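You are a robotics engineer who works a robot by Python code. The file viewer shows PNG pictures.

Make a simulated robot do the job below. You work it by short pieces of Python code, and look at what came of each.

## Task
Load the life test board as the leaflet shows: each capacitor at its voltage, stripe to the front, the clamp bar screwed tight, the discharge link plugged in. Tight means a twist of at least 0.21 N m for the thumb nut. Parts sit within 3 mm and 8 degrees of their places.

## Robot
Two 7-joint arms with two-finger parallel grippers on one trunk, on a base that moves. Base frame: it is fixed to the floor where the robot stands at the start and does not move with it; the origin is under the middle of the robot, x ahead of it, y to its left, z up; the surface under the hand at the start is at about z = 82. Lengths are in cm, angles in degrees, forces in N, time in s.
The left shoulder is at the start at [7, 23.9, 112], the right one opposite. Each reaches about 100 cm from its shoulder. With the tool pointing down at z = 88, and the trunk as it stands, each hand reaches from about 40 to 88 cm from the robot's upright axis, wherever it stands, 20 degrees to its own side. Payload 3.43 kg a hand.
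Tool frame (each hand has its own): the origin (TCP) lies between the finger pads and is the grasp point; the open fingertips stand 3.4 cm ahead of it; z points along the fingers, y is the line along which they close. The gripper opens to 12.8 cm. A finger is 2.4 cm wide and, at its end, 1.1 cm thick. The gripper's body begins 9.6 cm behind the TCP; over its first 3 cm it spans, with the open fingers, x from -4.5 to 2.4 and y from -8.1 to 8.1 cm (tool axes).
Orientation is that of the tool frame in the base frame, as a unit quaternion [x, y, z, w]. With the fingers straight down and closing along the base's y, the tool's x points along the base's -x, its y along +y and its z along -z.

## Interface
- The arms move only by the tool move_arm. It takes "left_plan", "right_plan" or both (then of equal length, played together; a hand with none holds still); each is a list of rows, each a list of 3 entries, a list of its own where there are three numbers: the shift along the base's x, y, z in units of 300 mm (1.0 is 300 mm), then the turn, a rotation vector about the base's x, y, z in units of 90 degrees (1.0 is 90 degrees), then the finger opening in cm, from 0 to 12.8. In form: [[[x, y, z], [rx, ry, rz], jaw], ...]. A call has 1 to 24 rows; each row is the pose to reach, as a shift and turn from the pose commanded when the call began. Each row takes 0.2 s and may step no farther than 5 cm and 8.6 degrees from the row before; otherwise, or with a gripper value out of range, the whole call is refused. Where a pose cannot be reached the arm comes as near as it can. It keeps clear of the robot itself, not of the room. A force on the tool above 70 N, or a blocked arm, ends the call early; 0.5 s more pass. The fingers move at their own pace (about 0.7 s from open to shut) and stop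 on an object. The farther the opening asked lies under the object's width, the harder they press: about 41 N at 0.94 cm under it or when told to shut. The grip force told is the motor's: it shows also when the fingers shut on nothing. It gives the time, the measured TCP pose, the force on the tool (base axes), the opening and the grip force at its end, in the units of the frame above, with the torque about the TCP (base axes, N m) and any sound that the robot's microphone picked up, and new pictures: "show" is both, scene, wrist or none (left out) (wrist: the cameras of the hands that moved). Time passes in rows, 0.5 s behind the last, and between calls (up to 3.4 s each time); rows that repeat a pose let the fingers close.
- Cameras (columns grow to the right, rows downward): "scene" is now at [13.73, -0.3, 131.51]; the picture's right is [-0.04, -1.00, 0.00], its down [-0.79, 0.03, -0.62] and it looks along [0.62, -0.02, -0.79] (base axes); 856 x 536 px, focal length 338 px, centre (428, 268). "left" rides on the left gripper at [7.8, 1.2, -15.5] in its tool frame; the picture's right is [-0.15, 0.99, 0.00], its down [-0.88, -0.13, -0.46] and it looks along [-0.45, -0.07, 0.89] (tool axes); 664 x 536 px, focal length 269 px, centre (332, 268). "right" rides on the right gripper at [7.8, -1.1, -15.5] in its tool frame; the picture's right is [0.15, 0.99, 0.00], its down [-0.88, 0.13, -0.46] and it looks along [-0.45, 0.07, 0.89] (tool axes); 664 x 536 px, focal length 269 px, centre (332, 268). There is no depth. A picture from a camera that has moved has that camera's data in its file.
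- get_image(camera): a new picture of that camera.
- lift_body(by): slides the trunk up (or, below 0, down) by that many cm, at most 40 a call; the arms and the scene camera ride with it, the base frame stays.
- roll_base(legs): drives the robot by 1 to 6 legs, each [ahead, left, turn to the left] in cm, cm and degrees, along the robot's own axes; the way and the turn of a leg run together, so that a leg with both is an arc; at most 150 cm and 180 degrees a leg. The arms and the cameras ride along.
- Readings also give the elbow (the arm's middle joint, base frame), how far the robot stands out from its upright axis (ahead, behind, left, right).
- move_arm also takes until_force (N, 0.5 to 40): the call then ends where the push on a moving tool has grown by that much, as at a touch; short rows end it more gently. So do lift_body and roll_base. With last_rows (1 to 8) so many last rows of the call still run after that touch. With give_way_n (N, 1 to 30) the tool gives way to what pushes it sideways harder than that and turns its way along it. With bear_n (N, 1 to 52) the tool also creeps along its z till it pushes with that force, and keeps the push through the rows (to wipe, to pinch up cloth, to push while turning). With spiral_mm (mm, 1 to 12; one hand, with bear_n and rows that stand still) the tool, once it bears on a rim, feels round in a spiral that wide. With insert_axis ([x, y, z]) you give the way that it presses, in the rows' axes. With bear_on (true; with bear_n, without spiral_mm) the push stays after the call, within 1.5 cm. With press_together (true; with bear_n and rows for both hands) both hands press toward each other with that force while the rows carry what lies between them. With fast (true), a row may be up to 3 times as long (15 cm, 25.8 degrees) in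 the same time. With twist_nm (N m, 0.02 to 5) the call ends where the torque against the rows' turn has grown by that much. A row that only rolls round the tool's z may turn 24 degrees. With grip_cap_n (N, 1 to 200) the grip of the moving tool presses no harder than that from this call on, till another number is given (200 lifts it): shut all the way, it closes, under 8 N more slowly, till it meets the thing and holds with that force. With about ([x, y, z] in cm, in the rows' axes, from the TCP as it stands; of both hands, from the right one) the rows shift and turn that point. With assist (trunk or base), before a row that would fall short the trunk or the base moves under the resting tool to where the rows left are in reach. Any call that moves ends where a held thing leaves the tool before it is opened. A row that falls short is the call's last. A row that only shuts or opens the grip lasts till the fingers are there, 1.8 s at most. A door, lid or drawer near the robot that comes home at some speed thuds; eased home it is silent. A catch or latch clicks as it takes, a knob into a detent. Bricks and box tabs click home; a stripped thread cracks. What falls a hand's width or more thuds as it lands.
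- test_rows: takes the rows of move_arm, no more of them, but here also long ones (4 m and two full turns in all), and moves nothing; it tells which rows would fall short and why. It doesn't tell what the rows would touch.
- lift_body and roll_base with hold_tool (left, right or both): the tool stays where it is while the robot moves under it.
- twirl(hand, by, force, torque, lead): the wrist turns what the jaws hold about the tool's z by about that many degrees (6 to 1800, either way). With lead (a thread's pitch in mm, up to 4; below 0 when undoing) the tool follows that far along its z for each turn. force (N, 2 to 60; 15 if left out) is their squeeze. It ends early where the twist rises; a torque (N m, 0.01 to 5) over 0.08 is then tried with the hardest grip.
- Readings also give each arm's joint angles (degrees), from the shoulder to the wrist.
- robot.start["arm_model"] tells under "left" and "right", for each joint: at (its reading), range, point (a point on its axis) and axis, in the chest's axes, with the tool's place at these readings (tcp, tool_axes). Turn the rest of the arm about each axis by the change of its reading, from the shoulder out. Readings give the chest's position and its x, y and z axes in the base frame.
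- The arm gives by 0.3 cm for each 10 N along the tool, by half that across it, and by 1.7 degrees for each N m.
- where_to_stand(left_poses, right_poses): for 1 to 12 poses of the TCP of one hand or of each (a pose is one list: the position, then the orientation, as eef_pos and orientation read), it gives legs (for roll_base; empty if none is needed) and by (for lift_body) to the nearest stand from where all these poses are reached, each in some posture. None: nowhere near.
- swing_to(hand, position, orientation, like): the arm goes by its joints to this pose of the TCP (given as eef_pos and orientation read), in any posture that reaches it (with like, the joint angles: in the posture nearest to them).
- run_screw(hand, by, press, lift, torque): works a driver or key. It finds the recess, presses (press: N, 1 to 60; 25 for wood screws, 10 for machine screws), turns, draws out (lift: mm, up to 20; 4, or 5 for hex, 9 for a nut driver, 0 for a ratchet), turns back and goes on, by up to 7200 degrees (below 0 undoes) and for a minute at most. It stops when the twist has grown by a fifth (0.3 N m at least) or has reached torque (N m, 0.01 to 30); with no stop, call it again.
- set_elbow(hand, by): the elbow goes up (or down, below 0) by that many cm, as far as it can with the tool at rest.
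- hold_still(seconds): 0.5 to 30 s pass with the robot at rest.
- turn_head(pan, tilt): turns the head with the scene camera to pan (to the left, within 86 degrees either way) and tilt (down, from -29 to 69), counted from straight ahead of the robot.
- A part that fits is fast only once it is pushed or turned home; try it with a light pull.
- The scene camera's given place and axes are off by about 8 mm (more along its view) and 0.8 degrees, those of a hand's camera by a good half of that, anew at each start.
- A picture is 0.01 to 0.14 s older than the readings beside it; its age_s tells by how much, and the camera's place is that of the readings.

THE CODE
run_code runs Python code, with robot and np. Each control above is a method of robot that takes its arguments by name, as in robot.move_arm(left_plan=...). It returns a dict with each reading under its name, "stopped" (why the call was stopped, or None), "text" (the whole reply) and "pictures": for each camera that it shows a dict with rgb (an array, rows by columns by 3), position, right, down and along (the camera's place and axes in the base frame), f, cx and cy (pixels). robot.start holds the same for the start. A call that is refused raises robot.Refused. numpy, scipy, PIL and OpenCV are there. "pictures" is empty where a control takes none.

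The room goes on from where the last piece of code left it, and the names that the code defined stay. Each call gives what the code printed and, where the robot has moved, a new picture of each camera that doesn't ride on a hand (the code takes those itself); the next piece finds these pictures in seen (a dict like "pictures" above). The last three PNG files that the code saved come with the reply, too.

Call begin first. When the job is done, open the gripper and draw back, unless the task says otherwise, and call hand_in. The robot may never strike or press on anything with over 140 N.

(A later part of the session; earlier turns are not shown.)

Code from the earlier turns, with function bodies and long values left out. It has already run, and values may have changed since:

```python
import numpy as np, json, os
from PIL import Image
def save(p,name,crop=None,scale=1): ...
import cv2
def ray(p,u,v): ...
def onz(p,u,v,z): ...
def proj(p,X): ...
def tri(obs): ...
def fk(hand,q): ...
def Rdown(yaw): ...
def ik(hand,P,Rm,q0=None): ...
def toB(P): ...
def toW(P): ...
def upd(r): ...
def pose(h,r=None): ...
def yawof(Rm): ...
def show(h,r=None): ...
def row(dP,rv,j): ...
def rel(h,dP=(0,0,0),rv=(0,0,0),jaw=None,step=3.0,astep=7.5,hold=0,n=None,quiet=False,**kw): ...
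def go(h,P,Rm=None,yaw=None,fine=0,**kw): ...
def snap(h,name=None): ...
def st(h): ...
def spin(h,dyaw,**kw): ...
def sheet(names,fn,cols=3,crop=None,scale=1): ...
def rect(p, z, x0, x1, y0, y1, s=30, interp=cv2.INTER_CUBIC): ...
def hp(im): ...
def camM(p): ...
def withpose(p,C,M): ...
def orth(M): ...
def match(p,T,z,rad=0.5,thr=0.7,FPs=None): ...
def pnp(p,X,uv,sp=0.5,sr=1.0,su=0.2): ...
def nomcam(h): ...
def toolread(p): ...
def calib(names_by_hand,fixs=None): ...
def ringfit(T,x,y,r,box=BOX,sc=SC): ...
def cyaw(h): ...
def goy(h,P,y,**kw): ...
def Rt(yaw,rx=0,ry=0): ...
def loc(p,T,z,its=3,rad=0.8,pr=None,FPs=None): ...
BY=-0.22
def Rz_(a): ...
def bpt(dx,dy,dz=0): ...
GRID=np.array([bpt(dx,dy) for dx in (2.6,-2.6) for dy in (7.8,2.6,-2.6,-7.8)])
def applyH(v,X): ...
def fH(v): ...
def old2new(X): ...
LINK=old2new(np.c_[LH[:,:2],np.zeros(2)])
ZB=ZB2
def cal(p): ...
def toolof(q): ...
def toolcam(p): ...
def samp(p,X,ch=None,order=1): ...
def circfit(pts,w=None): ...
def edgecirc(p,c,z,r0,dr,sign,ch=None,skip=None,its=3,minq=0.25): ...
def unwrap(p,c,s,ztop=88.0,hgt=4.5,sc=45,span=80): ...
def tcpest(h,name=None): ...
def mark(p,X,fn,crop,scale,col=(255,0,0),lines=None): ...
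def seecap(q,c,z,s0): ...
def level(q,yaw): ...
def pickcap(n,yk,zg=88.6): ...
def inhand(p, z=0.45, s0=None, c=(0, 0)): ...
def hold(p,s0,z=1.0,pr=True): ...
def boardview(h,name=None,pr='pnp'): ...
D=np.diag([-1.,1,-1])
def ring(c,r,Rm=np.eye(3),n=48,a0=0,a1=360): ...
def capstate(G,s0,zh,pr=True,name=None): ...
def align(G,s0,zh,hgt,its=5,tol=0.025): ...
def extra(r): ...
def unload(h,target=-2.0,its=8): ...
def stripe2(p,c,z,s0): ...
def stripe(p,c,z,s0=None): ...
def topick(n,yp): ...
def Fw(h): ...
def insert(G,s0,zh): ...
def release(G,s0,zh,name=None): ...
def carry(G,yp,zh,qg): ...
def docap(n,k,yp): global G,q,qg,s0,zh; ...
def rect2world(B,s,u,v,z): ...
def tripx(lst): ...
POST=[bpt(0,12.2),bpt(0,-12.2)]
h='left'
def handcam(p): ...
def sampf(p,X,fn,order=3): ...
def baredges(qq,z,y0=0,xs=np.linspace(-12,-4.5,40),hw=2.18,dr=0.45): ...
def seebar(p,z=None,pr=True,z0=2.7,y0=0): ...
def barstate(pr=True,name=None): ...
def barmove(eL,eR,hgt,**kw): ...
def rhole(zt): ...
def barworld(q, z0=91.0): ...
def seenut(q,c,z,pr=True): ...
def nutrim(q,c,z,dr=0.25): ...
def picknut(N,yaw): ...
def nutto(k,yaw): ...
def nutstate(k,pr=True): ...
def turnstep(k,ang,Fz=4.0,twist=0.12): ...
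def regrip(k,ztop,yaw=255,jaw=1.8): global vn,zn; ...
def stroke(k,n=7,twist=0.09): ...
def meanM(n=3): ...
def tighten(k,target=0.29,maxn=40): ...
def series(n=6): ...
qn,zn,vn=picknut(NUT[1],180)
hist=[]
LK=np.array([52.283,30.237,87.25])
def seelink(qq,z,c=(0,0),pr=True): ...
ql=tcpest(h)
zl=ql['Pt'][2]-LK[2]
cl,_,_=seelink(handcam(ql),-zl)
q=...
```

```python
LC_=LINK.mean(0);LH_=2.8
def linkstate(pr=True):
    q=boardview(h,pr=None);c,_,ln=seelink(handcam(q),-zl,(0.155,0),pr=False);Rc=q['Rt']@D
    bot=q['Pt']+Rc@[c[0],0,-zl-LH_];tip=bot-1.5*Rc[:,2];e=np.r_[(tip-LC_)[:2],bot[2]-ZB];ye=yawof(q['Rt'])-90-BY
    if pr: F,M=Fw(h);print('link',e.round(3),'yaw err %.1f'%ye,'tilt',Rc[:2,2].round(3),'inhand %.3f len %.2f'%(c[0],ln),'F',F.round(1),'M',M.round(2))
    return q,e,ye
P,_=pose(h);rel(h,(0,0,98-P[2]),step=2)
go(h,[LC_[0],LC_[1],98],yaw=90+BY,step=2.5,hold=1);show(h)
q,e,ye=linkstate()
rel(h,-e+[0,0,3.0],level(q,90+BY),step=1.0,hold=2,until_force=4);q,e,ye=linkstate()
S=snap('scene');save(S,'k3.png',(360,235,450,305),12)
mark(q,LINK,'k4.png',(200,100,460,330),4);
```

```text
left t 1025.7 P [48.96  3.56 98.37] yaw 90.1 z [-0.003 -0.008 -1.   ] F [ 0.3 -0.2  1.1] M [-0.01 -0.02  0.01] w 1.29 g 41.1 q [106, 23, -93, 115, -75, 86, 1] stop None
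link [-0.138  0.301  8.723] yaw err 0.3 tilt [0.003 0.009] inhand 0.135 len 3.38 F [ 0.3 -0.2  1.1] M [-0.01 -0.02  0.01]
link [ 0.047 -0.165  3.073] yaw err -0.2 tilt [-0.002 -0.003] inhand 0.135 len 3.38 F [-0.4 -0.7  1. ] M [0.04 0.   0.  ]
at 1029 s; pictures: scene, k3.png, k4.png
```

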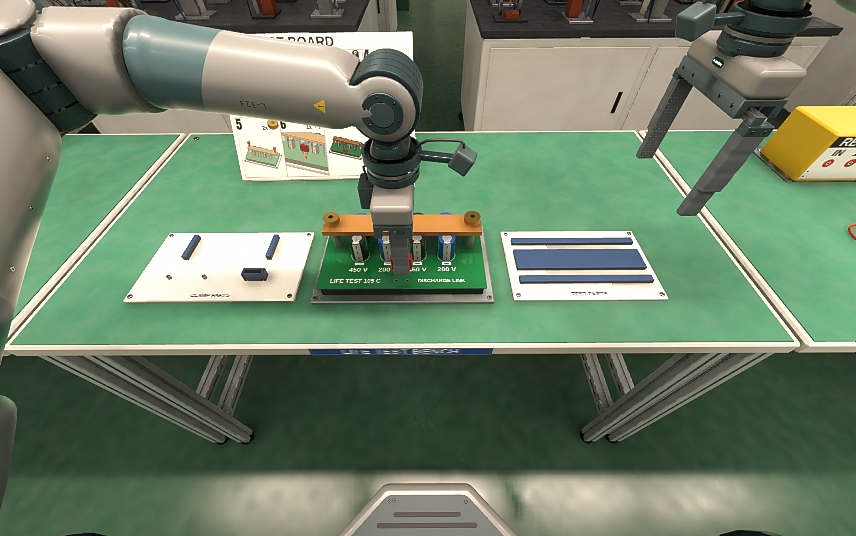

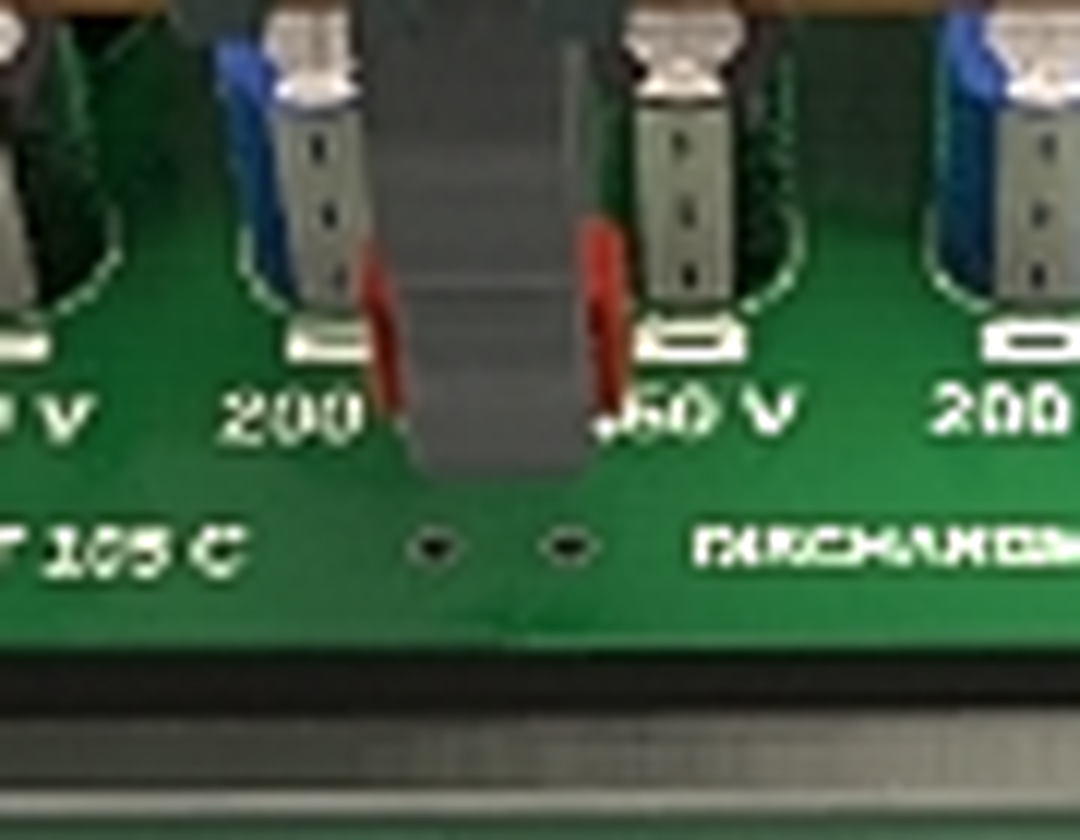

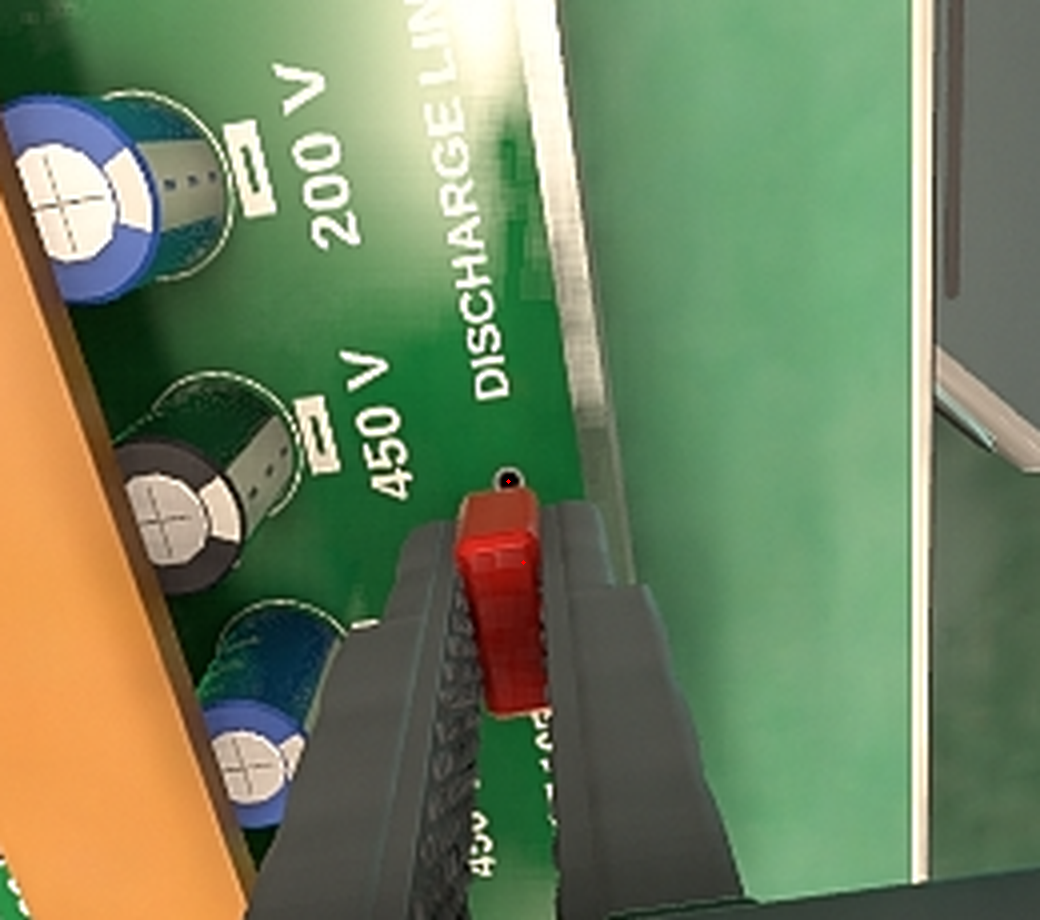

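```python
for i in range(6):
    d=-e+[0,0,2.0]
    if np.hypot(*e[:2])<0.045 and e[2]<2.15: break
    d[:2]*=0.7;rel(h,d,step=0.4,hold=2,until_force=4);q,e,ye=linkstate()
for i in range(26):
    F,M=Fw(h);d=np.array([0,0,-0.13]);rv=[0,0,0]
    if F[2]<2.0 and e[2]>1.2 and np.linalg.norm(F[:2])<2: d[:2]=-e[:2]*0.45
    elif np.linalg.norm(F[:2])>3: d[:2]=F[:2]*0.01
    if abs(M[2])>0.09: rv[2]=np.clip(M[2]*3,-0.5,0.5)
    r=rel(h,d,rv,hold=3);q,e,ye=linkstate()
    if Fw(h)[0][2]>9: break
mark(q,LINK,'k4.png',(200,100,460,330),4);
```

```text
link [ 0.059 -0.027  2.044] yaw err -0.2 tilt [-0.    -0.003] inhand 0.135 len 3.38 F [-0.1 -0.3  0.4] M [ 0.01 -0.01  0.01]
link [-0.057 -0.02   1.952] yaw err -0.2 tilt [-0.    -0.003] inhand 0.135 len 3.38 F [-0.4  0.6  0.4] M [-0.04  0.01  0.03]
link [0.047 0.091 2.062] yaw err -0.2 tilt [-0.001 -0.003] inhand 0.135 len 3.39 F [ 1.  -0.5  0. ] M [-0.04 -0.01  0.01]
link [0.063 0.009 1.981] yaw err -0.2 tilt [ 0.    -0.003] inhand 0.140 len 3.39 F [ 0.4 -0.5 -0.7] M [-0.    0.01 -0.03]
link [-0.044  0.016  1.905] yaw err -0.2 tilt [-0.001 -0.004] inhand 0.135 len 3.38 F [-0.6  0.7 -0.4] M [ 0.01 -0.01  0.01]
link [-0.029  0.025  2.045] yaw err -0.2 tilt [ 0.    -0.004] inhand 0.135 len 3.38 F [ 0.4  0.4 -0.2] M [0.02 0.01 0.02]
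link [-0.018 -0.057  1.906] yaw err -0.2 tilt [ 0.    -0.004] inhand 0.135 len 3.39 F [ 0.1  0.4 -0.4] M [-0.01  0.01 -0.01]
link [-0.032  0.04   1.728] yaw err -0.2 tilt [-0.    -0.004] inhand 0.140 len 3.40 F [0.4 0.8 0.1] M [-0.01 -0.01  0.01]
link [-0.031 -0.053  1.519] yaw err -0.2 tilt [-0.001 -0.002] inhand 0.135 len 3.38 F [-0.5 -0.1  0.2] M [ 0.02 -0.    0.01]
link [ 0.07  -0.038  1.424] yaw err -0.3 tilt [-0.001 -0.002] inhand 0.140 len 3.40 F [ 0.3 -0.1 -0.1] M [ 0.01 -0.02 -0.01]
link [-0.041 -0.025  1.345] yaw err -0.2 tilt [-0.001 -0.004] inhand 0.135 len 3.38 F [0.7 0.3 0.3] M [-0.01 -0.01 -0.01]
link [ 0.061 -0.014  1.253] yaw err -0.2 tilt [-0.002 -0.004] inhand 0.135 len 3.39 F [-1.  -0.2 -0.3] M [ 0.03 -0.02  0.  ]
link [0.027 0.015 1.138] yaw err -0.3 tilt [-0.001 -0.002] inhand 0.135 len 3.40 F [-0.4  0.4 -0.1] M [ 0.02  0.01 -0.01]
link [0.006 0.06  0.958] yaw err -0.2 tilt [ 0.    -0.005] inhand 0.135 len 3.39 F [-0.2  0.5  0.6] M [0.02 0.01 0.03]
link [0.005 0.062 0.912] yaw err -0.2 tilt [-0.    -0.004] inhand 0.135 len 3.38 F [-0.8 -0.   1.4] M [-0.    0.01  0.  ]
link [0.006 0.068 0.867] yaw err -0.2 tilt [-0.001 -0.004] inhand 0.135 len 3.39 F [ 0.2 -0.5  1.6] M [-0.01 -0.    0.01]
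link [0.007 0.076 0.77 ] yaw err -0.2 tilt [-0.001 -0.003] inhand 0.135 len 3.39 F [ 1.3 -0.4  4. ] M [-0.02 -0.01  0.  ]
link [0.009 0.079 0.698] yaw err -0.2 tilt [-0.001 -0.003] inhand 0.135 len 3.39 F [-0.7 -1.4  5.4] M [-0.01  0.03 -0.04]
link [0.008 0.084 0.544] yaw err -0.2 tilt [-0.001 -0.003] inhand 0.135 len 3.39 F [-0.5  0.5  4.1] M [ 0.02 -0.   -0.01]
link [0.007 0.09  0.334] yaw err -0.2 tilt [-0.    -0.003] inhand 0.135 len 3.40 F [-1.2 -0.2  3.4] M [0.02 0.04 0.02]
link [0.007 0.065 0.219] yaw err -0.2 tilt [-0.001 -0.004] inhand 0.135 len 3.40 F [-0.7 -0.2  3.6] M [0.03 0.03 0.04]
link [0.007 0.062 0.146] yaw err -0.2 tilt [-0.002 -0.003] inhand 0.135 len 3.40 F [-1.   1.   6.9] M [0.   0.02 0.06]
link [0.007 0.062 0.122] yaw err -0.2 tilt [-0.001 -0.003] inhand 0.135 len 3.40 F [-1.3  1.   7.6] M [ 0.06  0.02 -0.01]
link [0.009 0.062 0.075] yaw err -0.2 tilt [-0.002 -0.003] inhand 0.135 len 3.41 F [-1.   0.7 10.7] M [0.02 0.04 0.02]
at 1051 s; pictures: scene, k4.png
```

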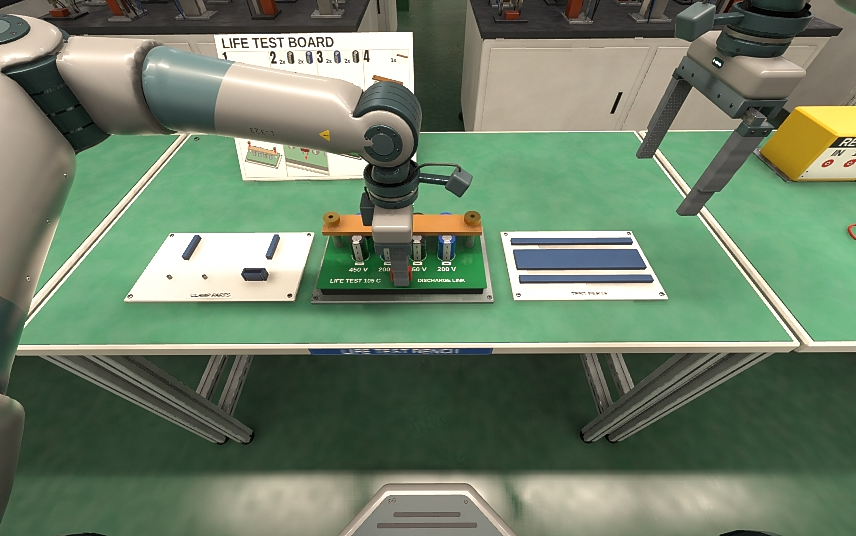

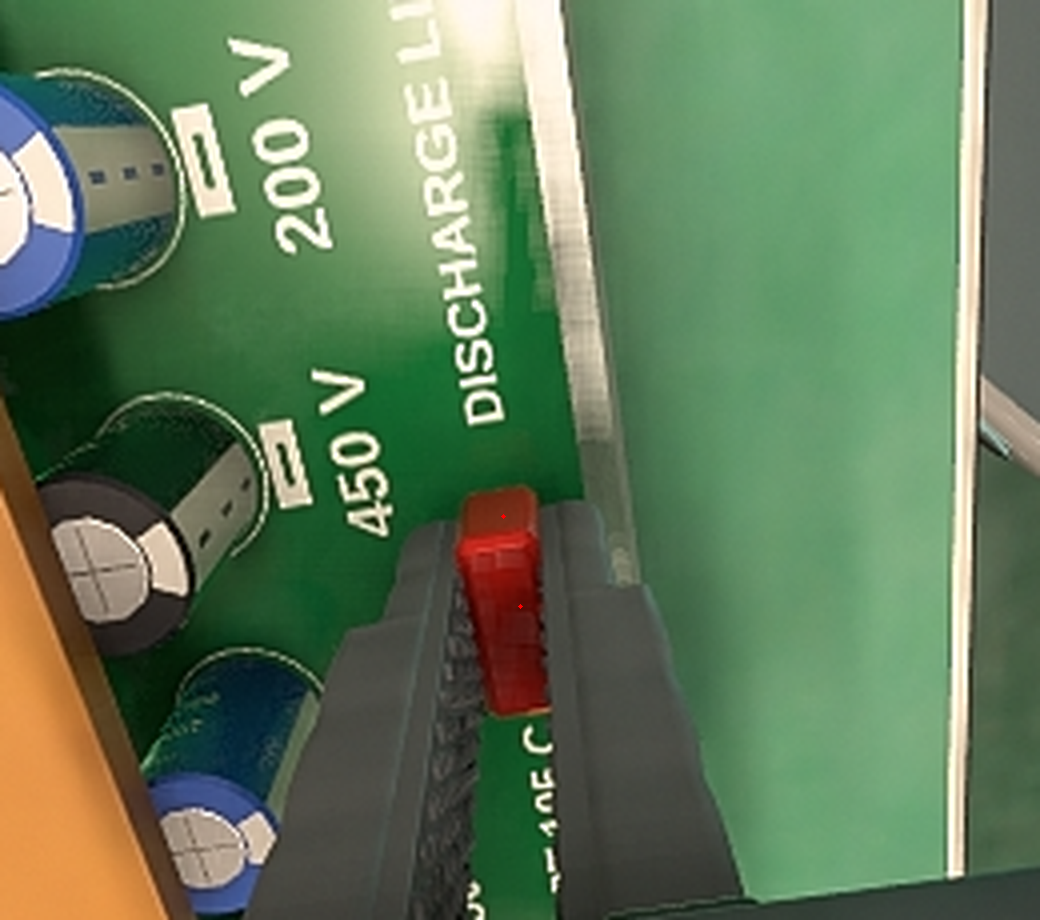

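```python
for i in range(10):
    F,M=Fw(h);d=np.array([0,0,-0.12])
    if np.linalg.norm(F[:2])>3: d[:2]=F[:2]*0.01
    r=rel(h,d,hold=3);q,e,ye=linkstate()
    if Fw(h)[0][2]>21: break
```

```text
link [0.011 0.061 0.017] yaw err -0.2 tilt [-0.002 -0.002] inhand 0.135 len 3.40 F [-0.1  1.4 12. ] M [0.03 0.05 0.  ]
link [ 0.011  0.06  -0.033] yaw err -0.2 tilt [ 0.003 -0.005] inhand 0.135 len 3.40 F [-3.8  2.9 14.6] M [0.14 0.18 0.01]
link [ 0.01   0.058 -0.301] yaw err -0.2 tilt [-0.001 -0.005] inhand 0.130 len 3.40 F [-1.2  1.2 12.2] M [0.07 0.08 0.04]
   >> heard: snap
link [ 0.008  0.051 -0.38 ] yaw err -0.2 tilt [-0.001 -0.003] inhand 0.125 len 3.41 F [-0.2  1.4 12.3] M [0.07 0.06 0.01]
link [ 0.008  0.06  -0.44 ] yaw err -0.2 tilt [-0.001 -0.003] inhand 0.135 len 3.41 F [-1.2  1.1 12.4] M [0.08 0.03 0.  ]
link [ 0.009  0.055 -0.467] yaw err -0.2 tilt [-0.003 -0.003] inhand 0.130 len 3.40 F [ 1.7  3.3 13.4] M [0.06 0.05 0.  ]
link [ 0.009  0.055 -0.469] yaw err -0.2 tilt [-0.002 -0.003] inhand 0.130 len 3.40 F [-0.3  2.4 16.3] M [0.03 0.01 0.05]
link [ 0.009  0.054 -0.469] yaw err -0.2 tilt [-0.001 -0.002] inhand 0.130 len 3.40 F [-1.   3.  18.3] M [0.03 0.05 0.  ]
link [ 0.009  0.048 -0.47 ] yaw err -0.2 tilt [-0.001 -0.002] inhand 0.125 len 3.40 F [-1.2  3.  20.6] M [0.05 0.09 0.  ]
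link [ 0.01   0.048 -0.471] yaw err -0.2 tilt [-0.001 -0.002] inhand 0.125 len 3.40 F [-1.1  2.8 23.4] M [0.07 0.09 0.01]
at 1060 s; pictures: scene
```

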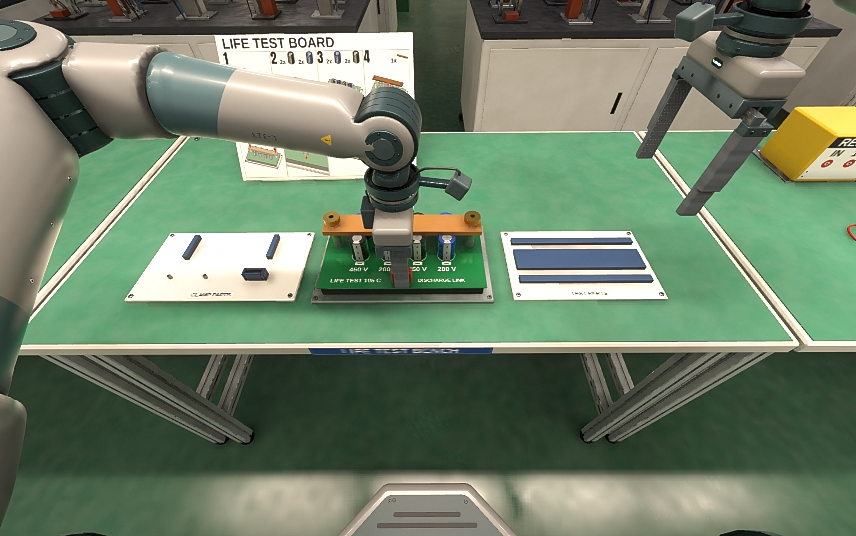

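```python
unload(h,-3.0);q,e,ye=linkstate();ztl=q['Pt'][2]-zl;print('link top',ztl)
F,M=Fw(h);rel(h,(0,0,F[2]*0.025),hold=1)
rel(h,jaw=2.2,hold=2);rel(h,(0,0,0.8),step=0.3,hold=2)
rel(h,jaw=1.7,hold=1);rel(h,jaw=0.3,hold=4);q=boardview(h,pr=None);zl=q['Pt'][2]-ztl;print('zl',zl);linkstate()
for i in range(9):
    r=rel(h,(0,0,-0.13),hold=3);q,e,ye=linkstate()
    if Fw(h)[0][2]>17: break
unload(h,0.5)
rel(h,jaw=2.6,hold=2);rel(h,(0,0,4),step=1.0,hold=1);show(h)
q=boardview(h,'linkdone');print(q['Pt'])
qq=withpose(q,Rz_(-90).dot(q['position']-LC_),Rz_(-90)@camM(q));seelink(qq,ztl-ZB)
mark(q,[],'k5.png',(200,100,460,330),4);
```

```text
left t 1064.0 P [48.98  3.17 89.19] yaw 89.6 z [ 0.002 -0.001 -1.   ] F [ 0.9 -2.8 -3.3] M [-0.07 -0.08  0.03] w 1.29 g 41.6 q [99, 22, -99, 117, -86, 81, 3] stop None
link [ 0.008  0.057 -0.473] yaw err -0.2 tilt [-0.  0.] inhand 0.135 len 3.39 F [ 0.9 -2.8 -3.3] M [-0.07 -0.08  0.03]
link top 87.97747441185507
zl 2.0218248426809
link [ 0.034  0.052 -0.472] yaw err -0.2 tilt [ 0.001 -0.002] inhand -0.020 len 3.40 F [ 0.1 -0.7  2.4] M [-0.04  0.01  0.01]
link [ 0.033  0.047 -0.474] yaw err -0.2 tilt [ 0.001 -0.002] inhand -0.025 len 3.39 F [-0.8 -0.2  4.4] M [-0.05 -0.02  0.  ]
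link [ 0.031  0.047 -0.475] yaw err -0.2 tilt [ 0. -0.] inhand -0.025 len 3.39 F [-0.5 -1.   9.6] M [-0.03  0.02 -0.01]
link [ 0.03   0.058 -0.477] yaw err -0.2 tilt [ 0.    -0.002] inhand -0.015 len 3.39 F [-0.2  1.  11.9] M [-0.01  0.01 -0.01]
link [ 0.027  0.053 -0.476] yaw err -0.2 tilt [ 0.001 -0.002] inhand -0.020 len 3.40 F [-0.9  0.6 13.7] M [0.02 0.05 0.01]
link [ 0.026  0.053 -0.48 ] yaw err -0.2 tilt [-0.001 -0.002] inhand -0.020 len 3.40 F [-1.3  1.8 18.7] M [0.05 0.01 0.01]
left t 1076.9 P [49.12  3.49 89.92] yaw 89.6 z [ 0.001  0.004 -1.   ] F [-0.3 -0.6 -2.8] M [-0.02 -0.05  0.02] w 1.27 g 38.4 q [100, 22, -99, 117, -84, 82, 3] stop None
left t 1079.4 P [49.14  3.4  94.16] yaw 89.6 z [-0.001  0.006 -1.   ] F [-0.6 -1.3  1.2] M [0.02 0.01 0.01] w 2.58 g 0.0 q [103, 23, -96, 116, -80, 84, 2] stop None
pnp 12 0.02
  tool by board [49.17  3.41 94.18] yaw 89.63 [-0.002  0.003] vs readings [0.05 0.03 0.06]
[49.174  3.415 94.181]
link [ 0.09  -0.007] len 3.580 wid 1.596 slope -0.000
at 1079 s; pictures: scene, k5.png
```

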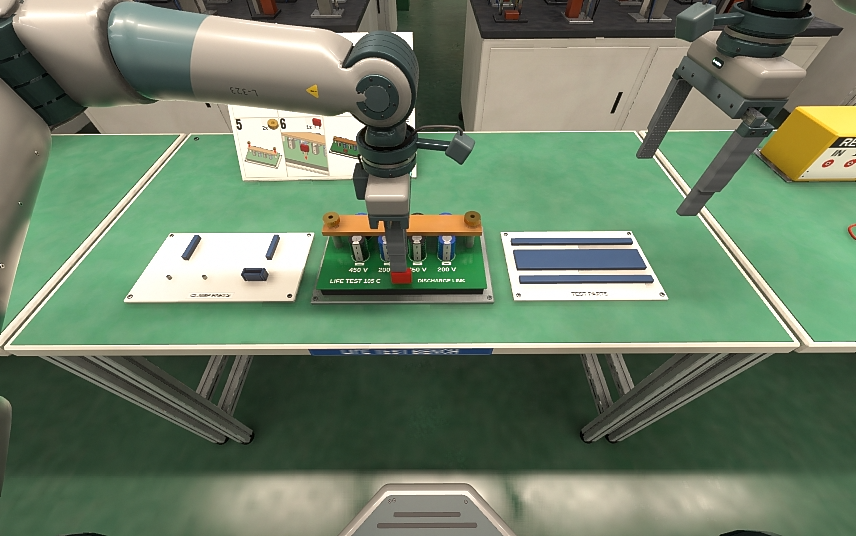

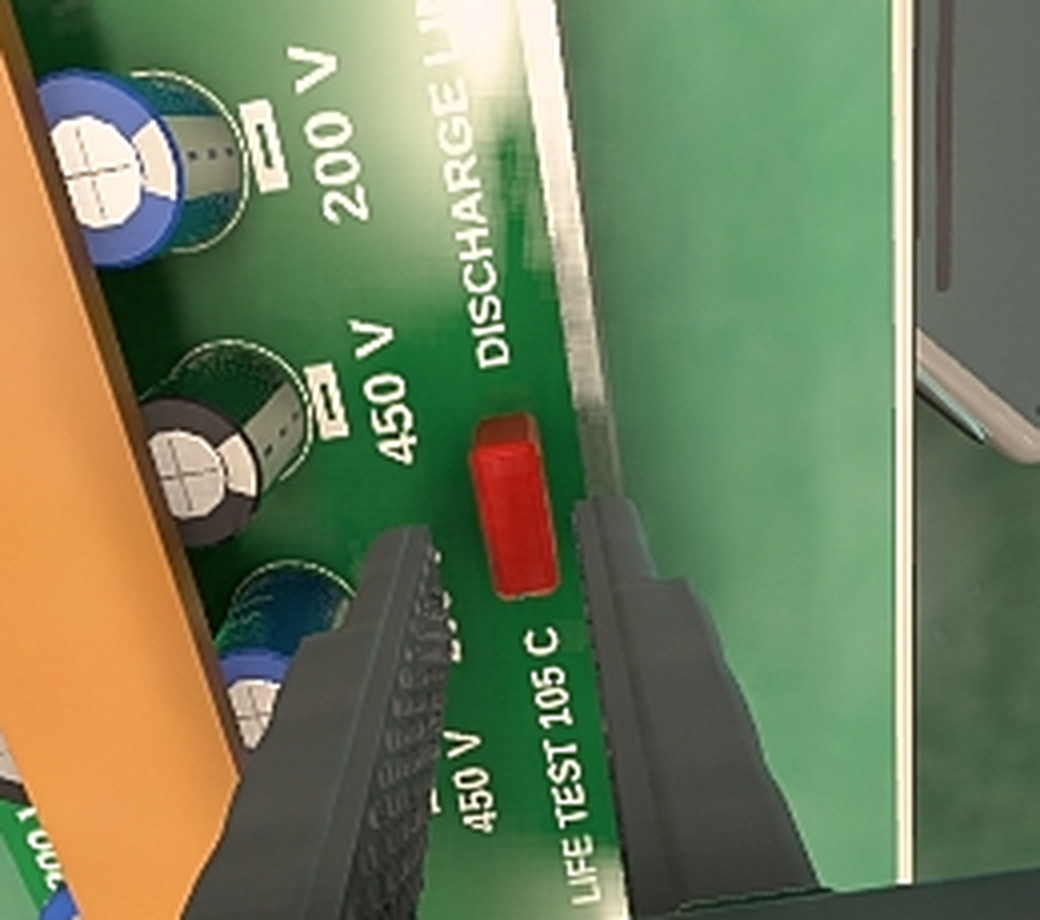

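```python
P,_=pose(h);rel(h,(0,0,100-P[2]),jaw=4.2,step=2)
goy(h,[POST[0][0],POST[0][1],99],200,hold=1)
q,e=nutstate(0,pr=False);rel(h,np.r_[POST[0][:2],97.0]-q['Pt'],level(q,200),step=1,hold=2)
q,e=nutstate(0,pr=False);r=rel(h,np.r_[POST[0][:2],95.15]-q['Pt'],step=0.5,hold=2,until_force=4);assert not r['stopped']
regrip(0,92.82,yaw=200,jaw=1.6)
for i in range(3):
    r=rel(h,(0,0,0),(0,0,-2),astep=0.7);F,M=Fw(h);print('yaw %.1f twist %.2f'%(cyaw(h),M[2]),'F',F.round(1))
    if M[2]>0.3: break
upd(robot.hold_still(seconds=1.0))
rel(h,jaw=4.2,hold=2);rel(h,(0,0,6),step=1.5,hold=1);show(h)
goy(h,[52,8,104],0,jaw=12.8)
go(h,[56,4,101],Rt(0,0,-40),hold=1);show(h)
q=boardview(h,'final_front')
Image.fromarray(q['rgb'][::-1,::-1]).crop((100,230,564,536)).resize((1856,1224),Image.LANCZOS).save('f1.png')
```

```text
nut seen [0.037 0.002 1.386] d [ 0.038 -0.015  0.039]
gripped [-0.028 -0.004 -2.279] 2.62 40.6
yaw 198.6 twist 0.27 F [-0.2 -3.4  1.5]
yaw 196.7 twist 0.36 F [-0.4 -4.9 -0.6]
left t 1096.8 P [ 57.62  15.5  101.26] yaw -163.9 z [ 0.001 -0.002 -1.   ] F [-0.  -0.3  0.4] M [ 0.    0.   -0.03] w 4.2 g 0.0 q [117, 34, -107, 104, -69, 83, 82] stop None
left t 1103.4 P [ 56.21   4.06 101.03] yaw 0.4 z [ 0.641  0.001 -0.767] F [-0.4  0.1 -0.3] M [ 0.   -0.01  0.  ] w 12.76 g 0.0 q [108, 23, -96, 129, -115, 92, -73] stop None
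pnp 11 0.02
  tool by board [ 56.16   4.07 101.18] yaw 0.19 [0.643 0.001] vs readings [-0.05  0.07  0.15]
at 1103 s; pictures: scene, f1.png
```

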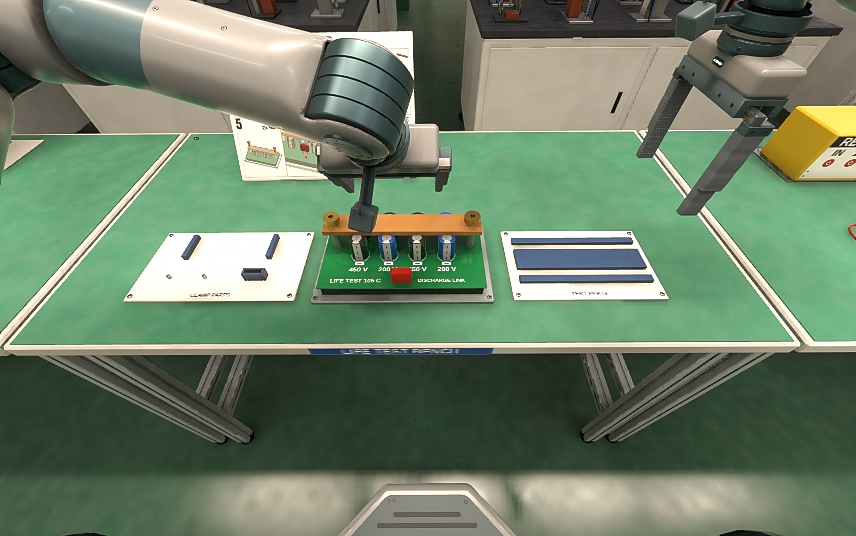

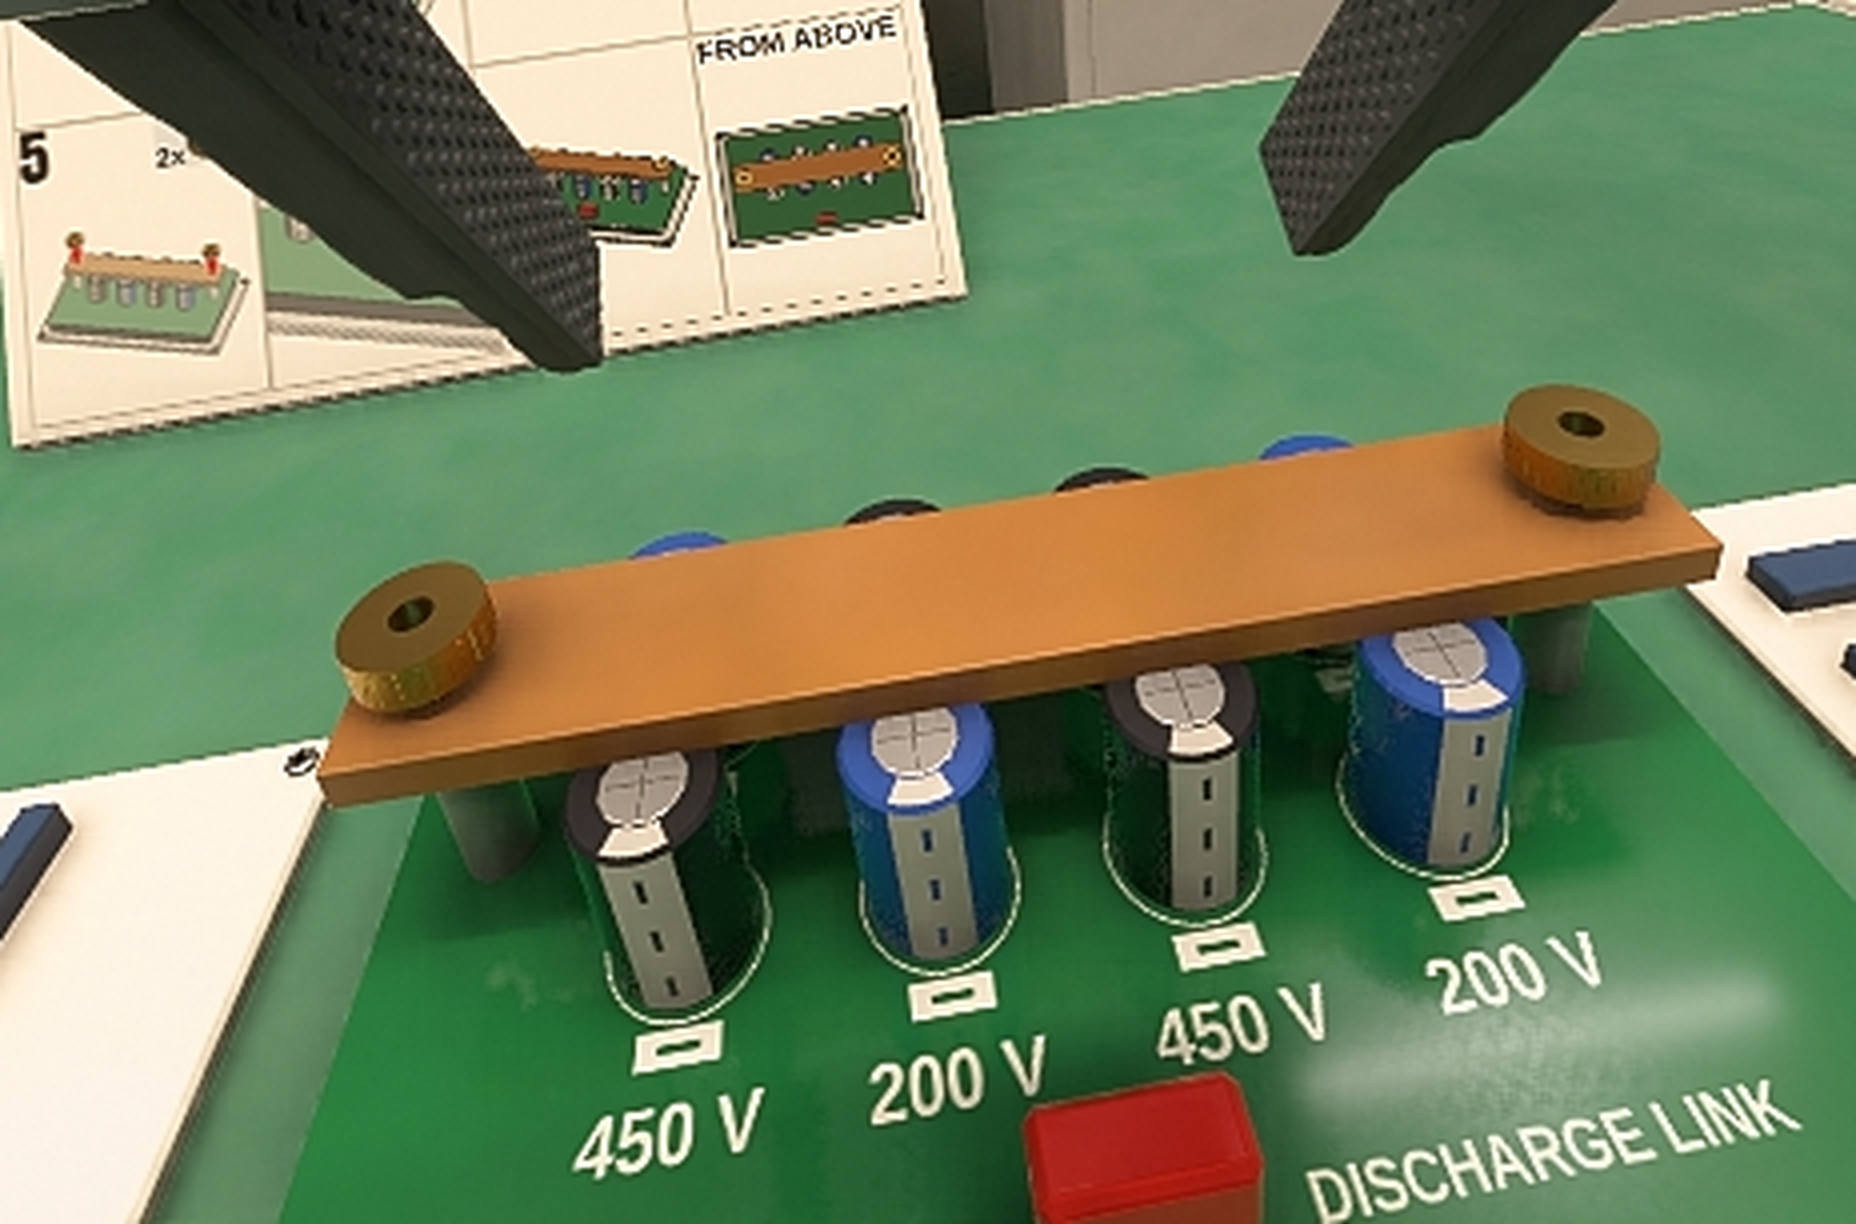

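```python
def px(u,v): return 663-((u+0.5)/4-0.5+100),535-((v+0.5)/4-0.5+230)
def zonaxis(q,uv,XY):
    zs=np.arange(84,95,0.01);e=np.linalg.norm(proj(q,np.c_[np.tile(XY[:2],(len(zs),1)),zs])-uv,axis=1);return round(zs[e.argmin()],2),round(e.min(),2)
print('nut tops',zonaxis(q,px(410,613),POST[0]),zonaxis(q,px(1581,424),POST[1]))
print('bar corners',zonaxis(q,px(317,777),bpt(-2.2,13.8)),zonaxis(q,px(1722,545),bpt(-2.2,-13.8)),'under',zonaxis(q,px(329,808),bpt(-2.2,13.8)),zonaxis(q,px(1716,577),bpt(-2.2,-13.8)))
print('front caps',[zonaxis(q,px(*uv),GRID[4+i]) for i,uv in enumerate([(640,787),(914,741),(1180,694),(1442,650)])])
go(h,[54,10,106],Rt(0),quiet=True)
go(h,[50,38,110],yaw=0,hold=1);show(h)
go('right',[50,-36,110],hold=1);show('right')
upd(robot.hold_still(seconds=2))
save(snap('scene'),'f2.png',(295,185,515,315),7)
```

```text
nut tops (np.float64(92.72), np.float64(0.24)) (np.float64(92.69), np.float64(0.23))
bar corners (np.float64(91.18), np.float64(2.35)) (np.float64(91.1), np.float64(0.77)) under (np.float64(90.35), np.float64(1.61)) (np.float64(90.26), np.float64(1.19))
front caps [(np.float64(90.06), np.float64(0.85)), (np.float64(90.0), np.float64(0.37)), (np.float64(90.03), np.float64(0.11)), (np.float64(90.03), np.float64(1.34))]
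left t 1108.9 P [ 49.73  37.98 110.13] yaw -0.0 z [ 0.004  0.001 -1.   ] F [ 0.1  0.2 -0.1] M [-0.03 -0.03  0.  ] w 12.76 g 0.1 q [117, 63, -89, 110, -70, 108, -129] stop None
right t 1110.1 P [ 49.99 -36.17 110.07] yaw -90.0 z [ 0.003  0.    -1.   ] F [ 0.2  0.3 -0.4] M [-0.    0.01  0.01] w 12.82 g 0.0 q [116, 60, -88, 110, -69, 108, -36] stop None
at 1112 s; pictures: scene, f2.png
```

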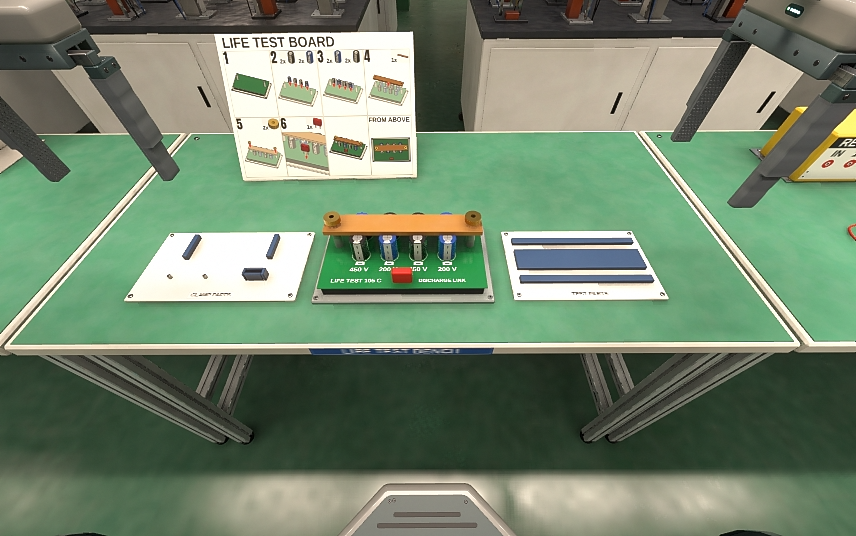

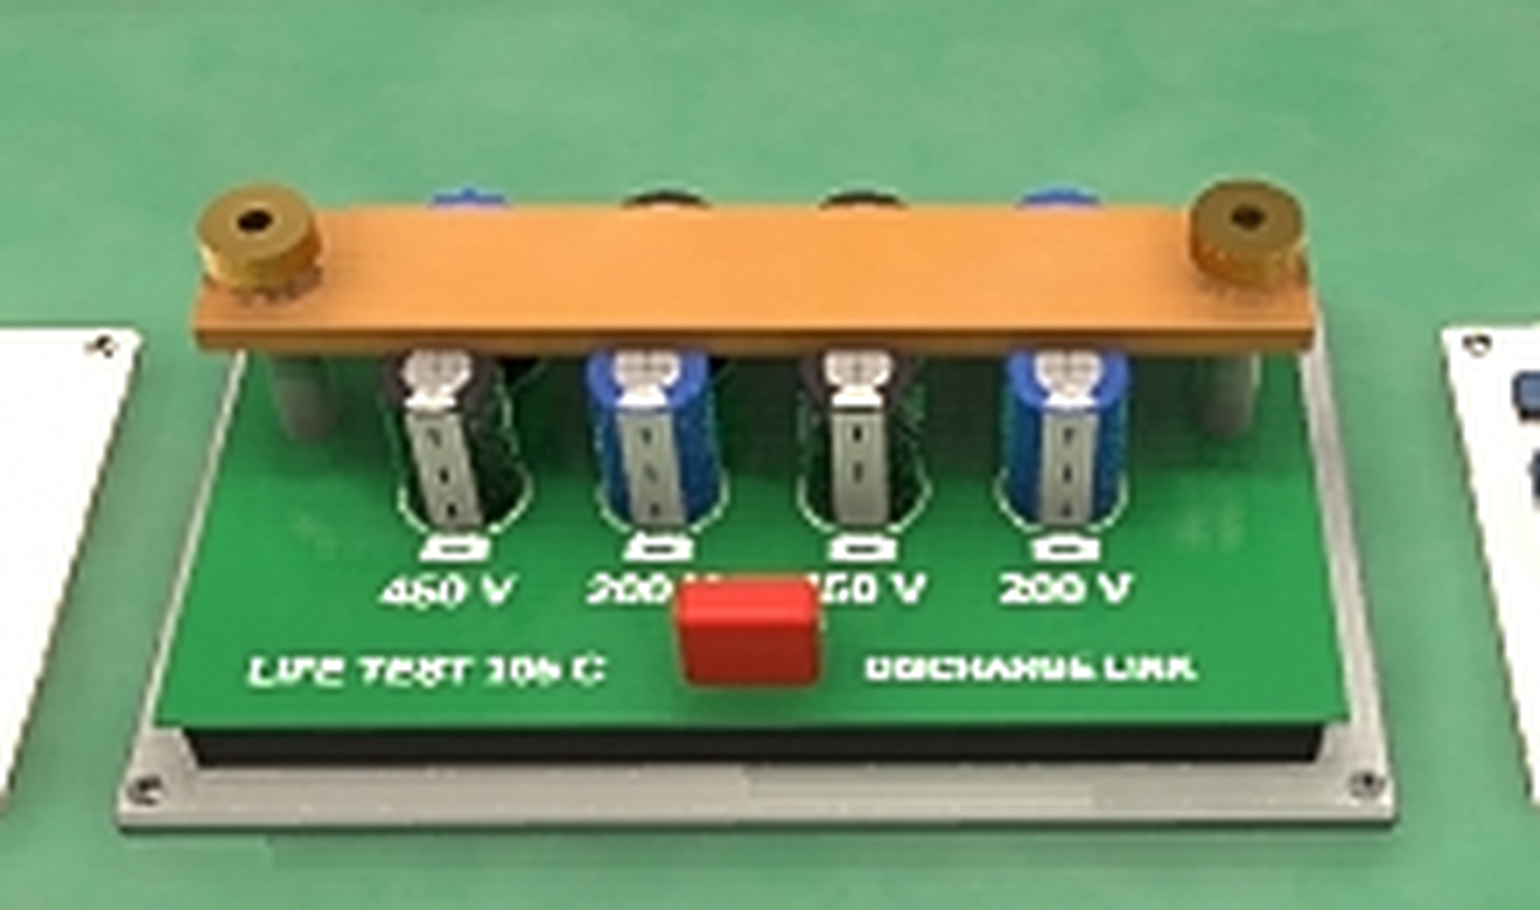

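Request:
hand_in()

```text
Handed in.
```

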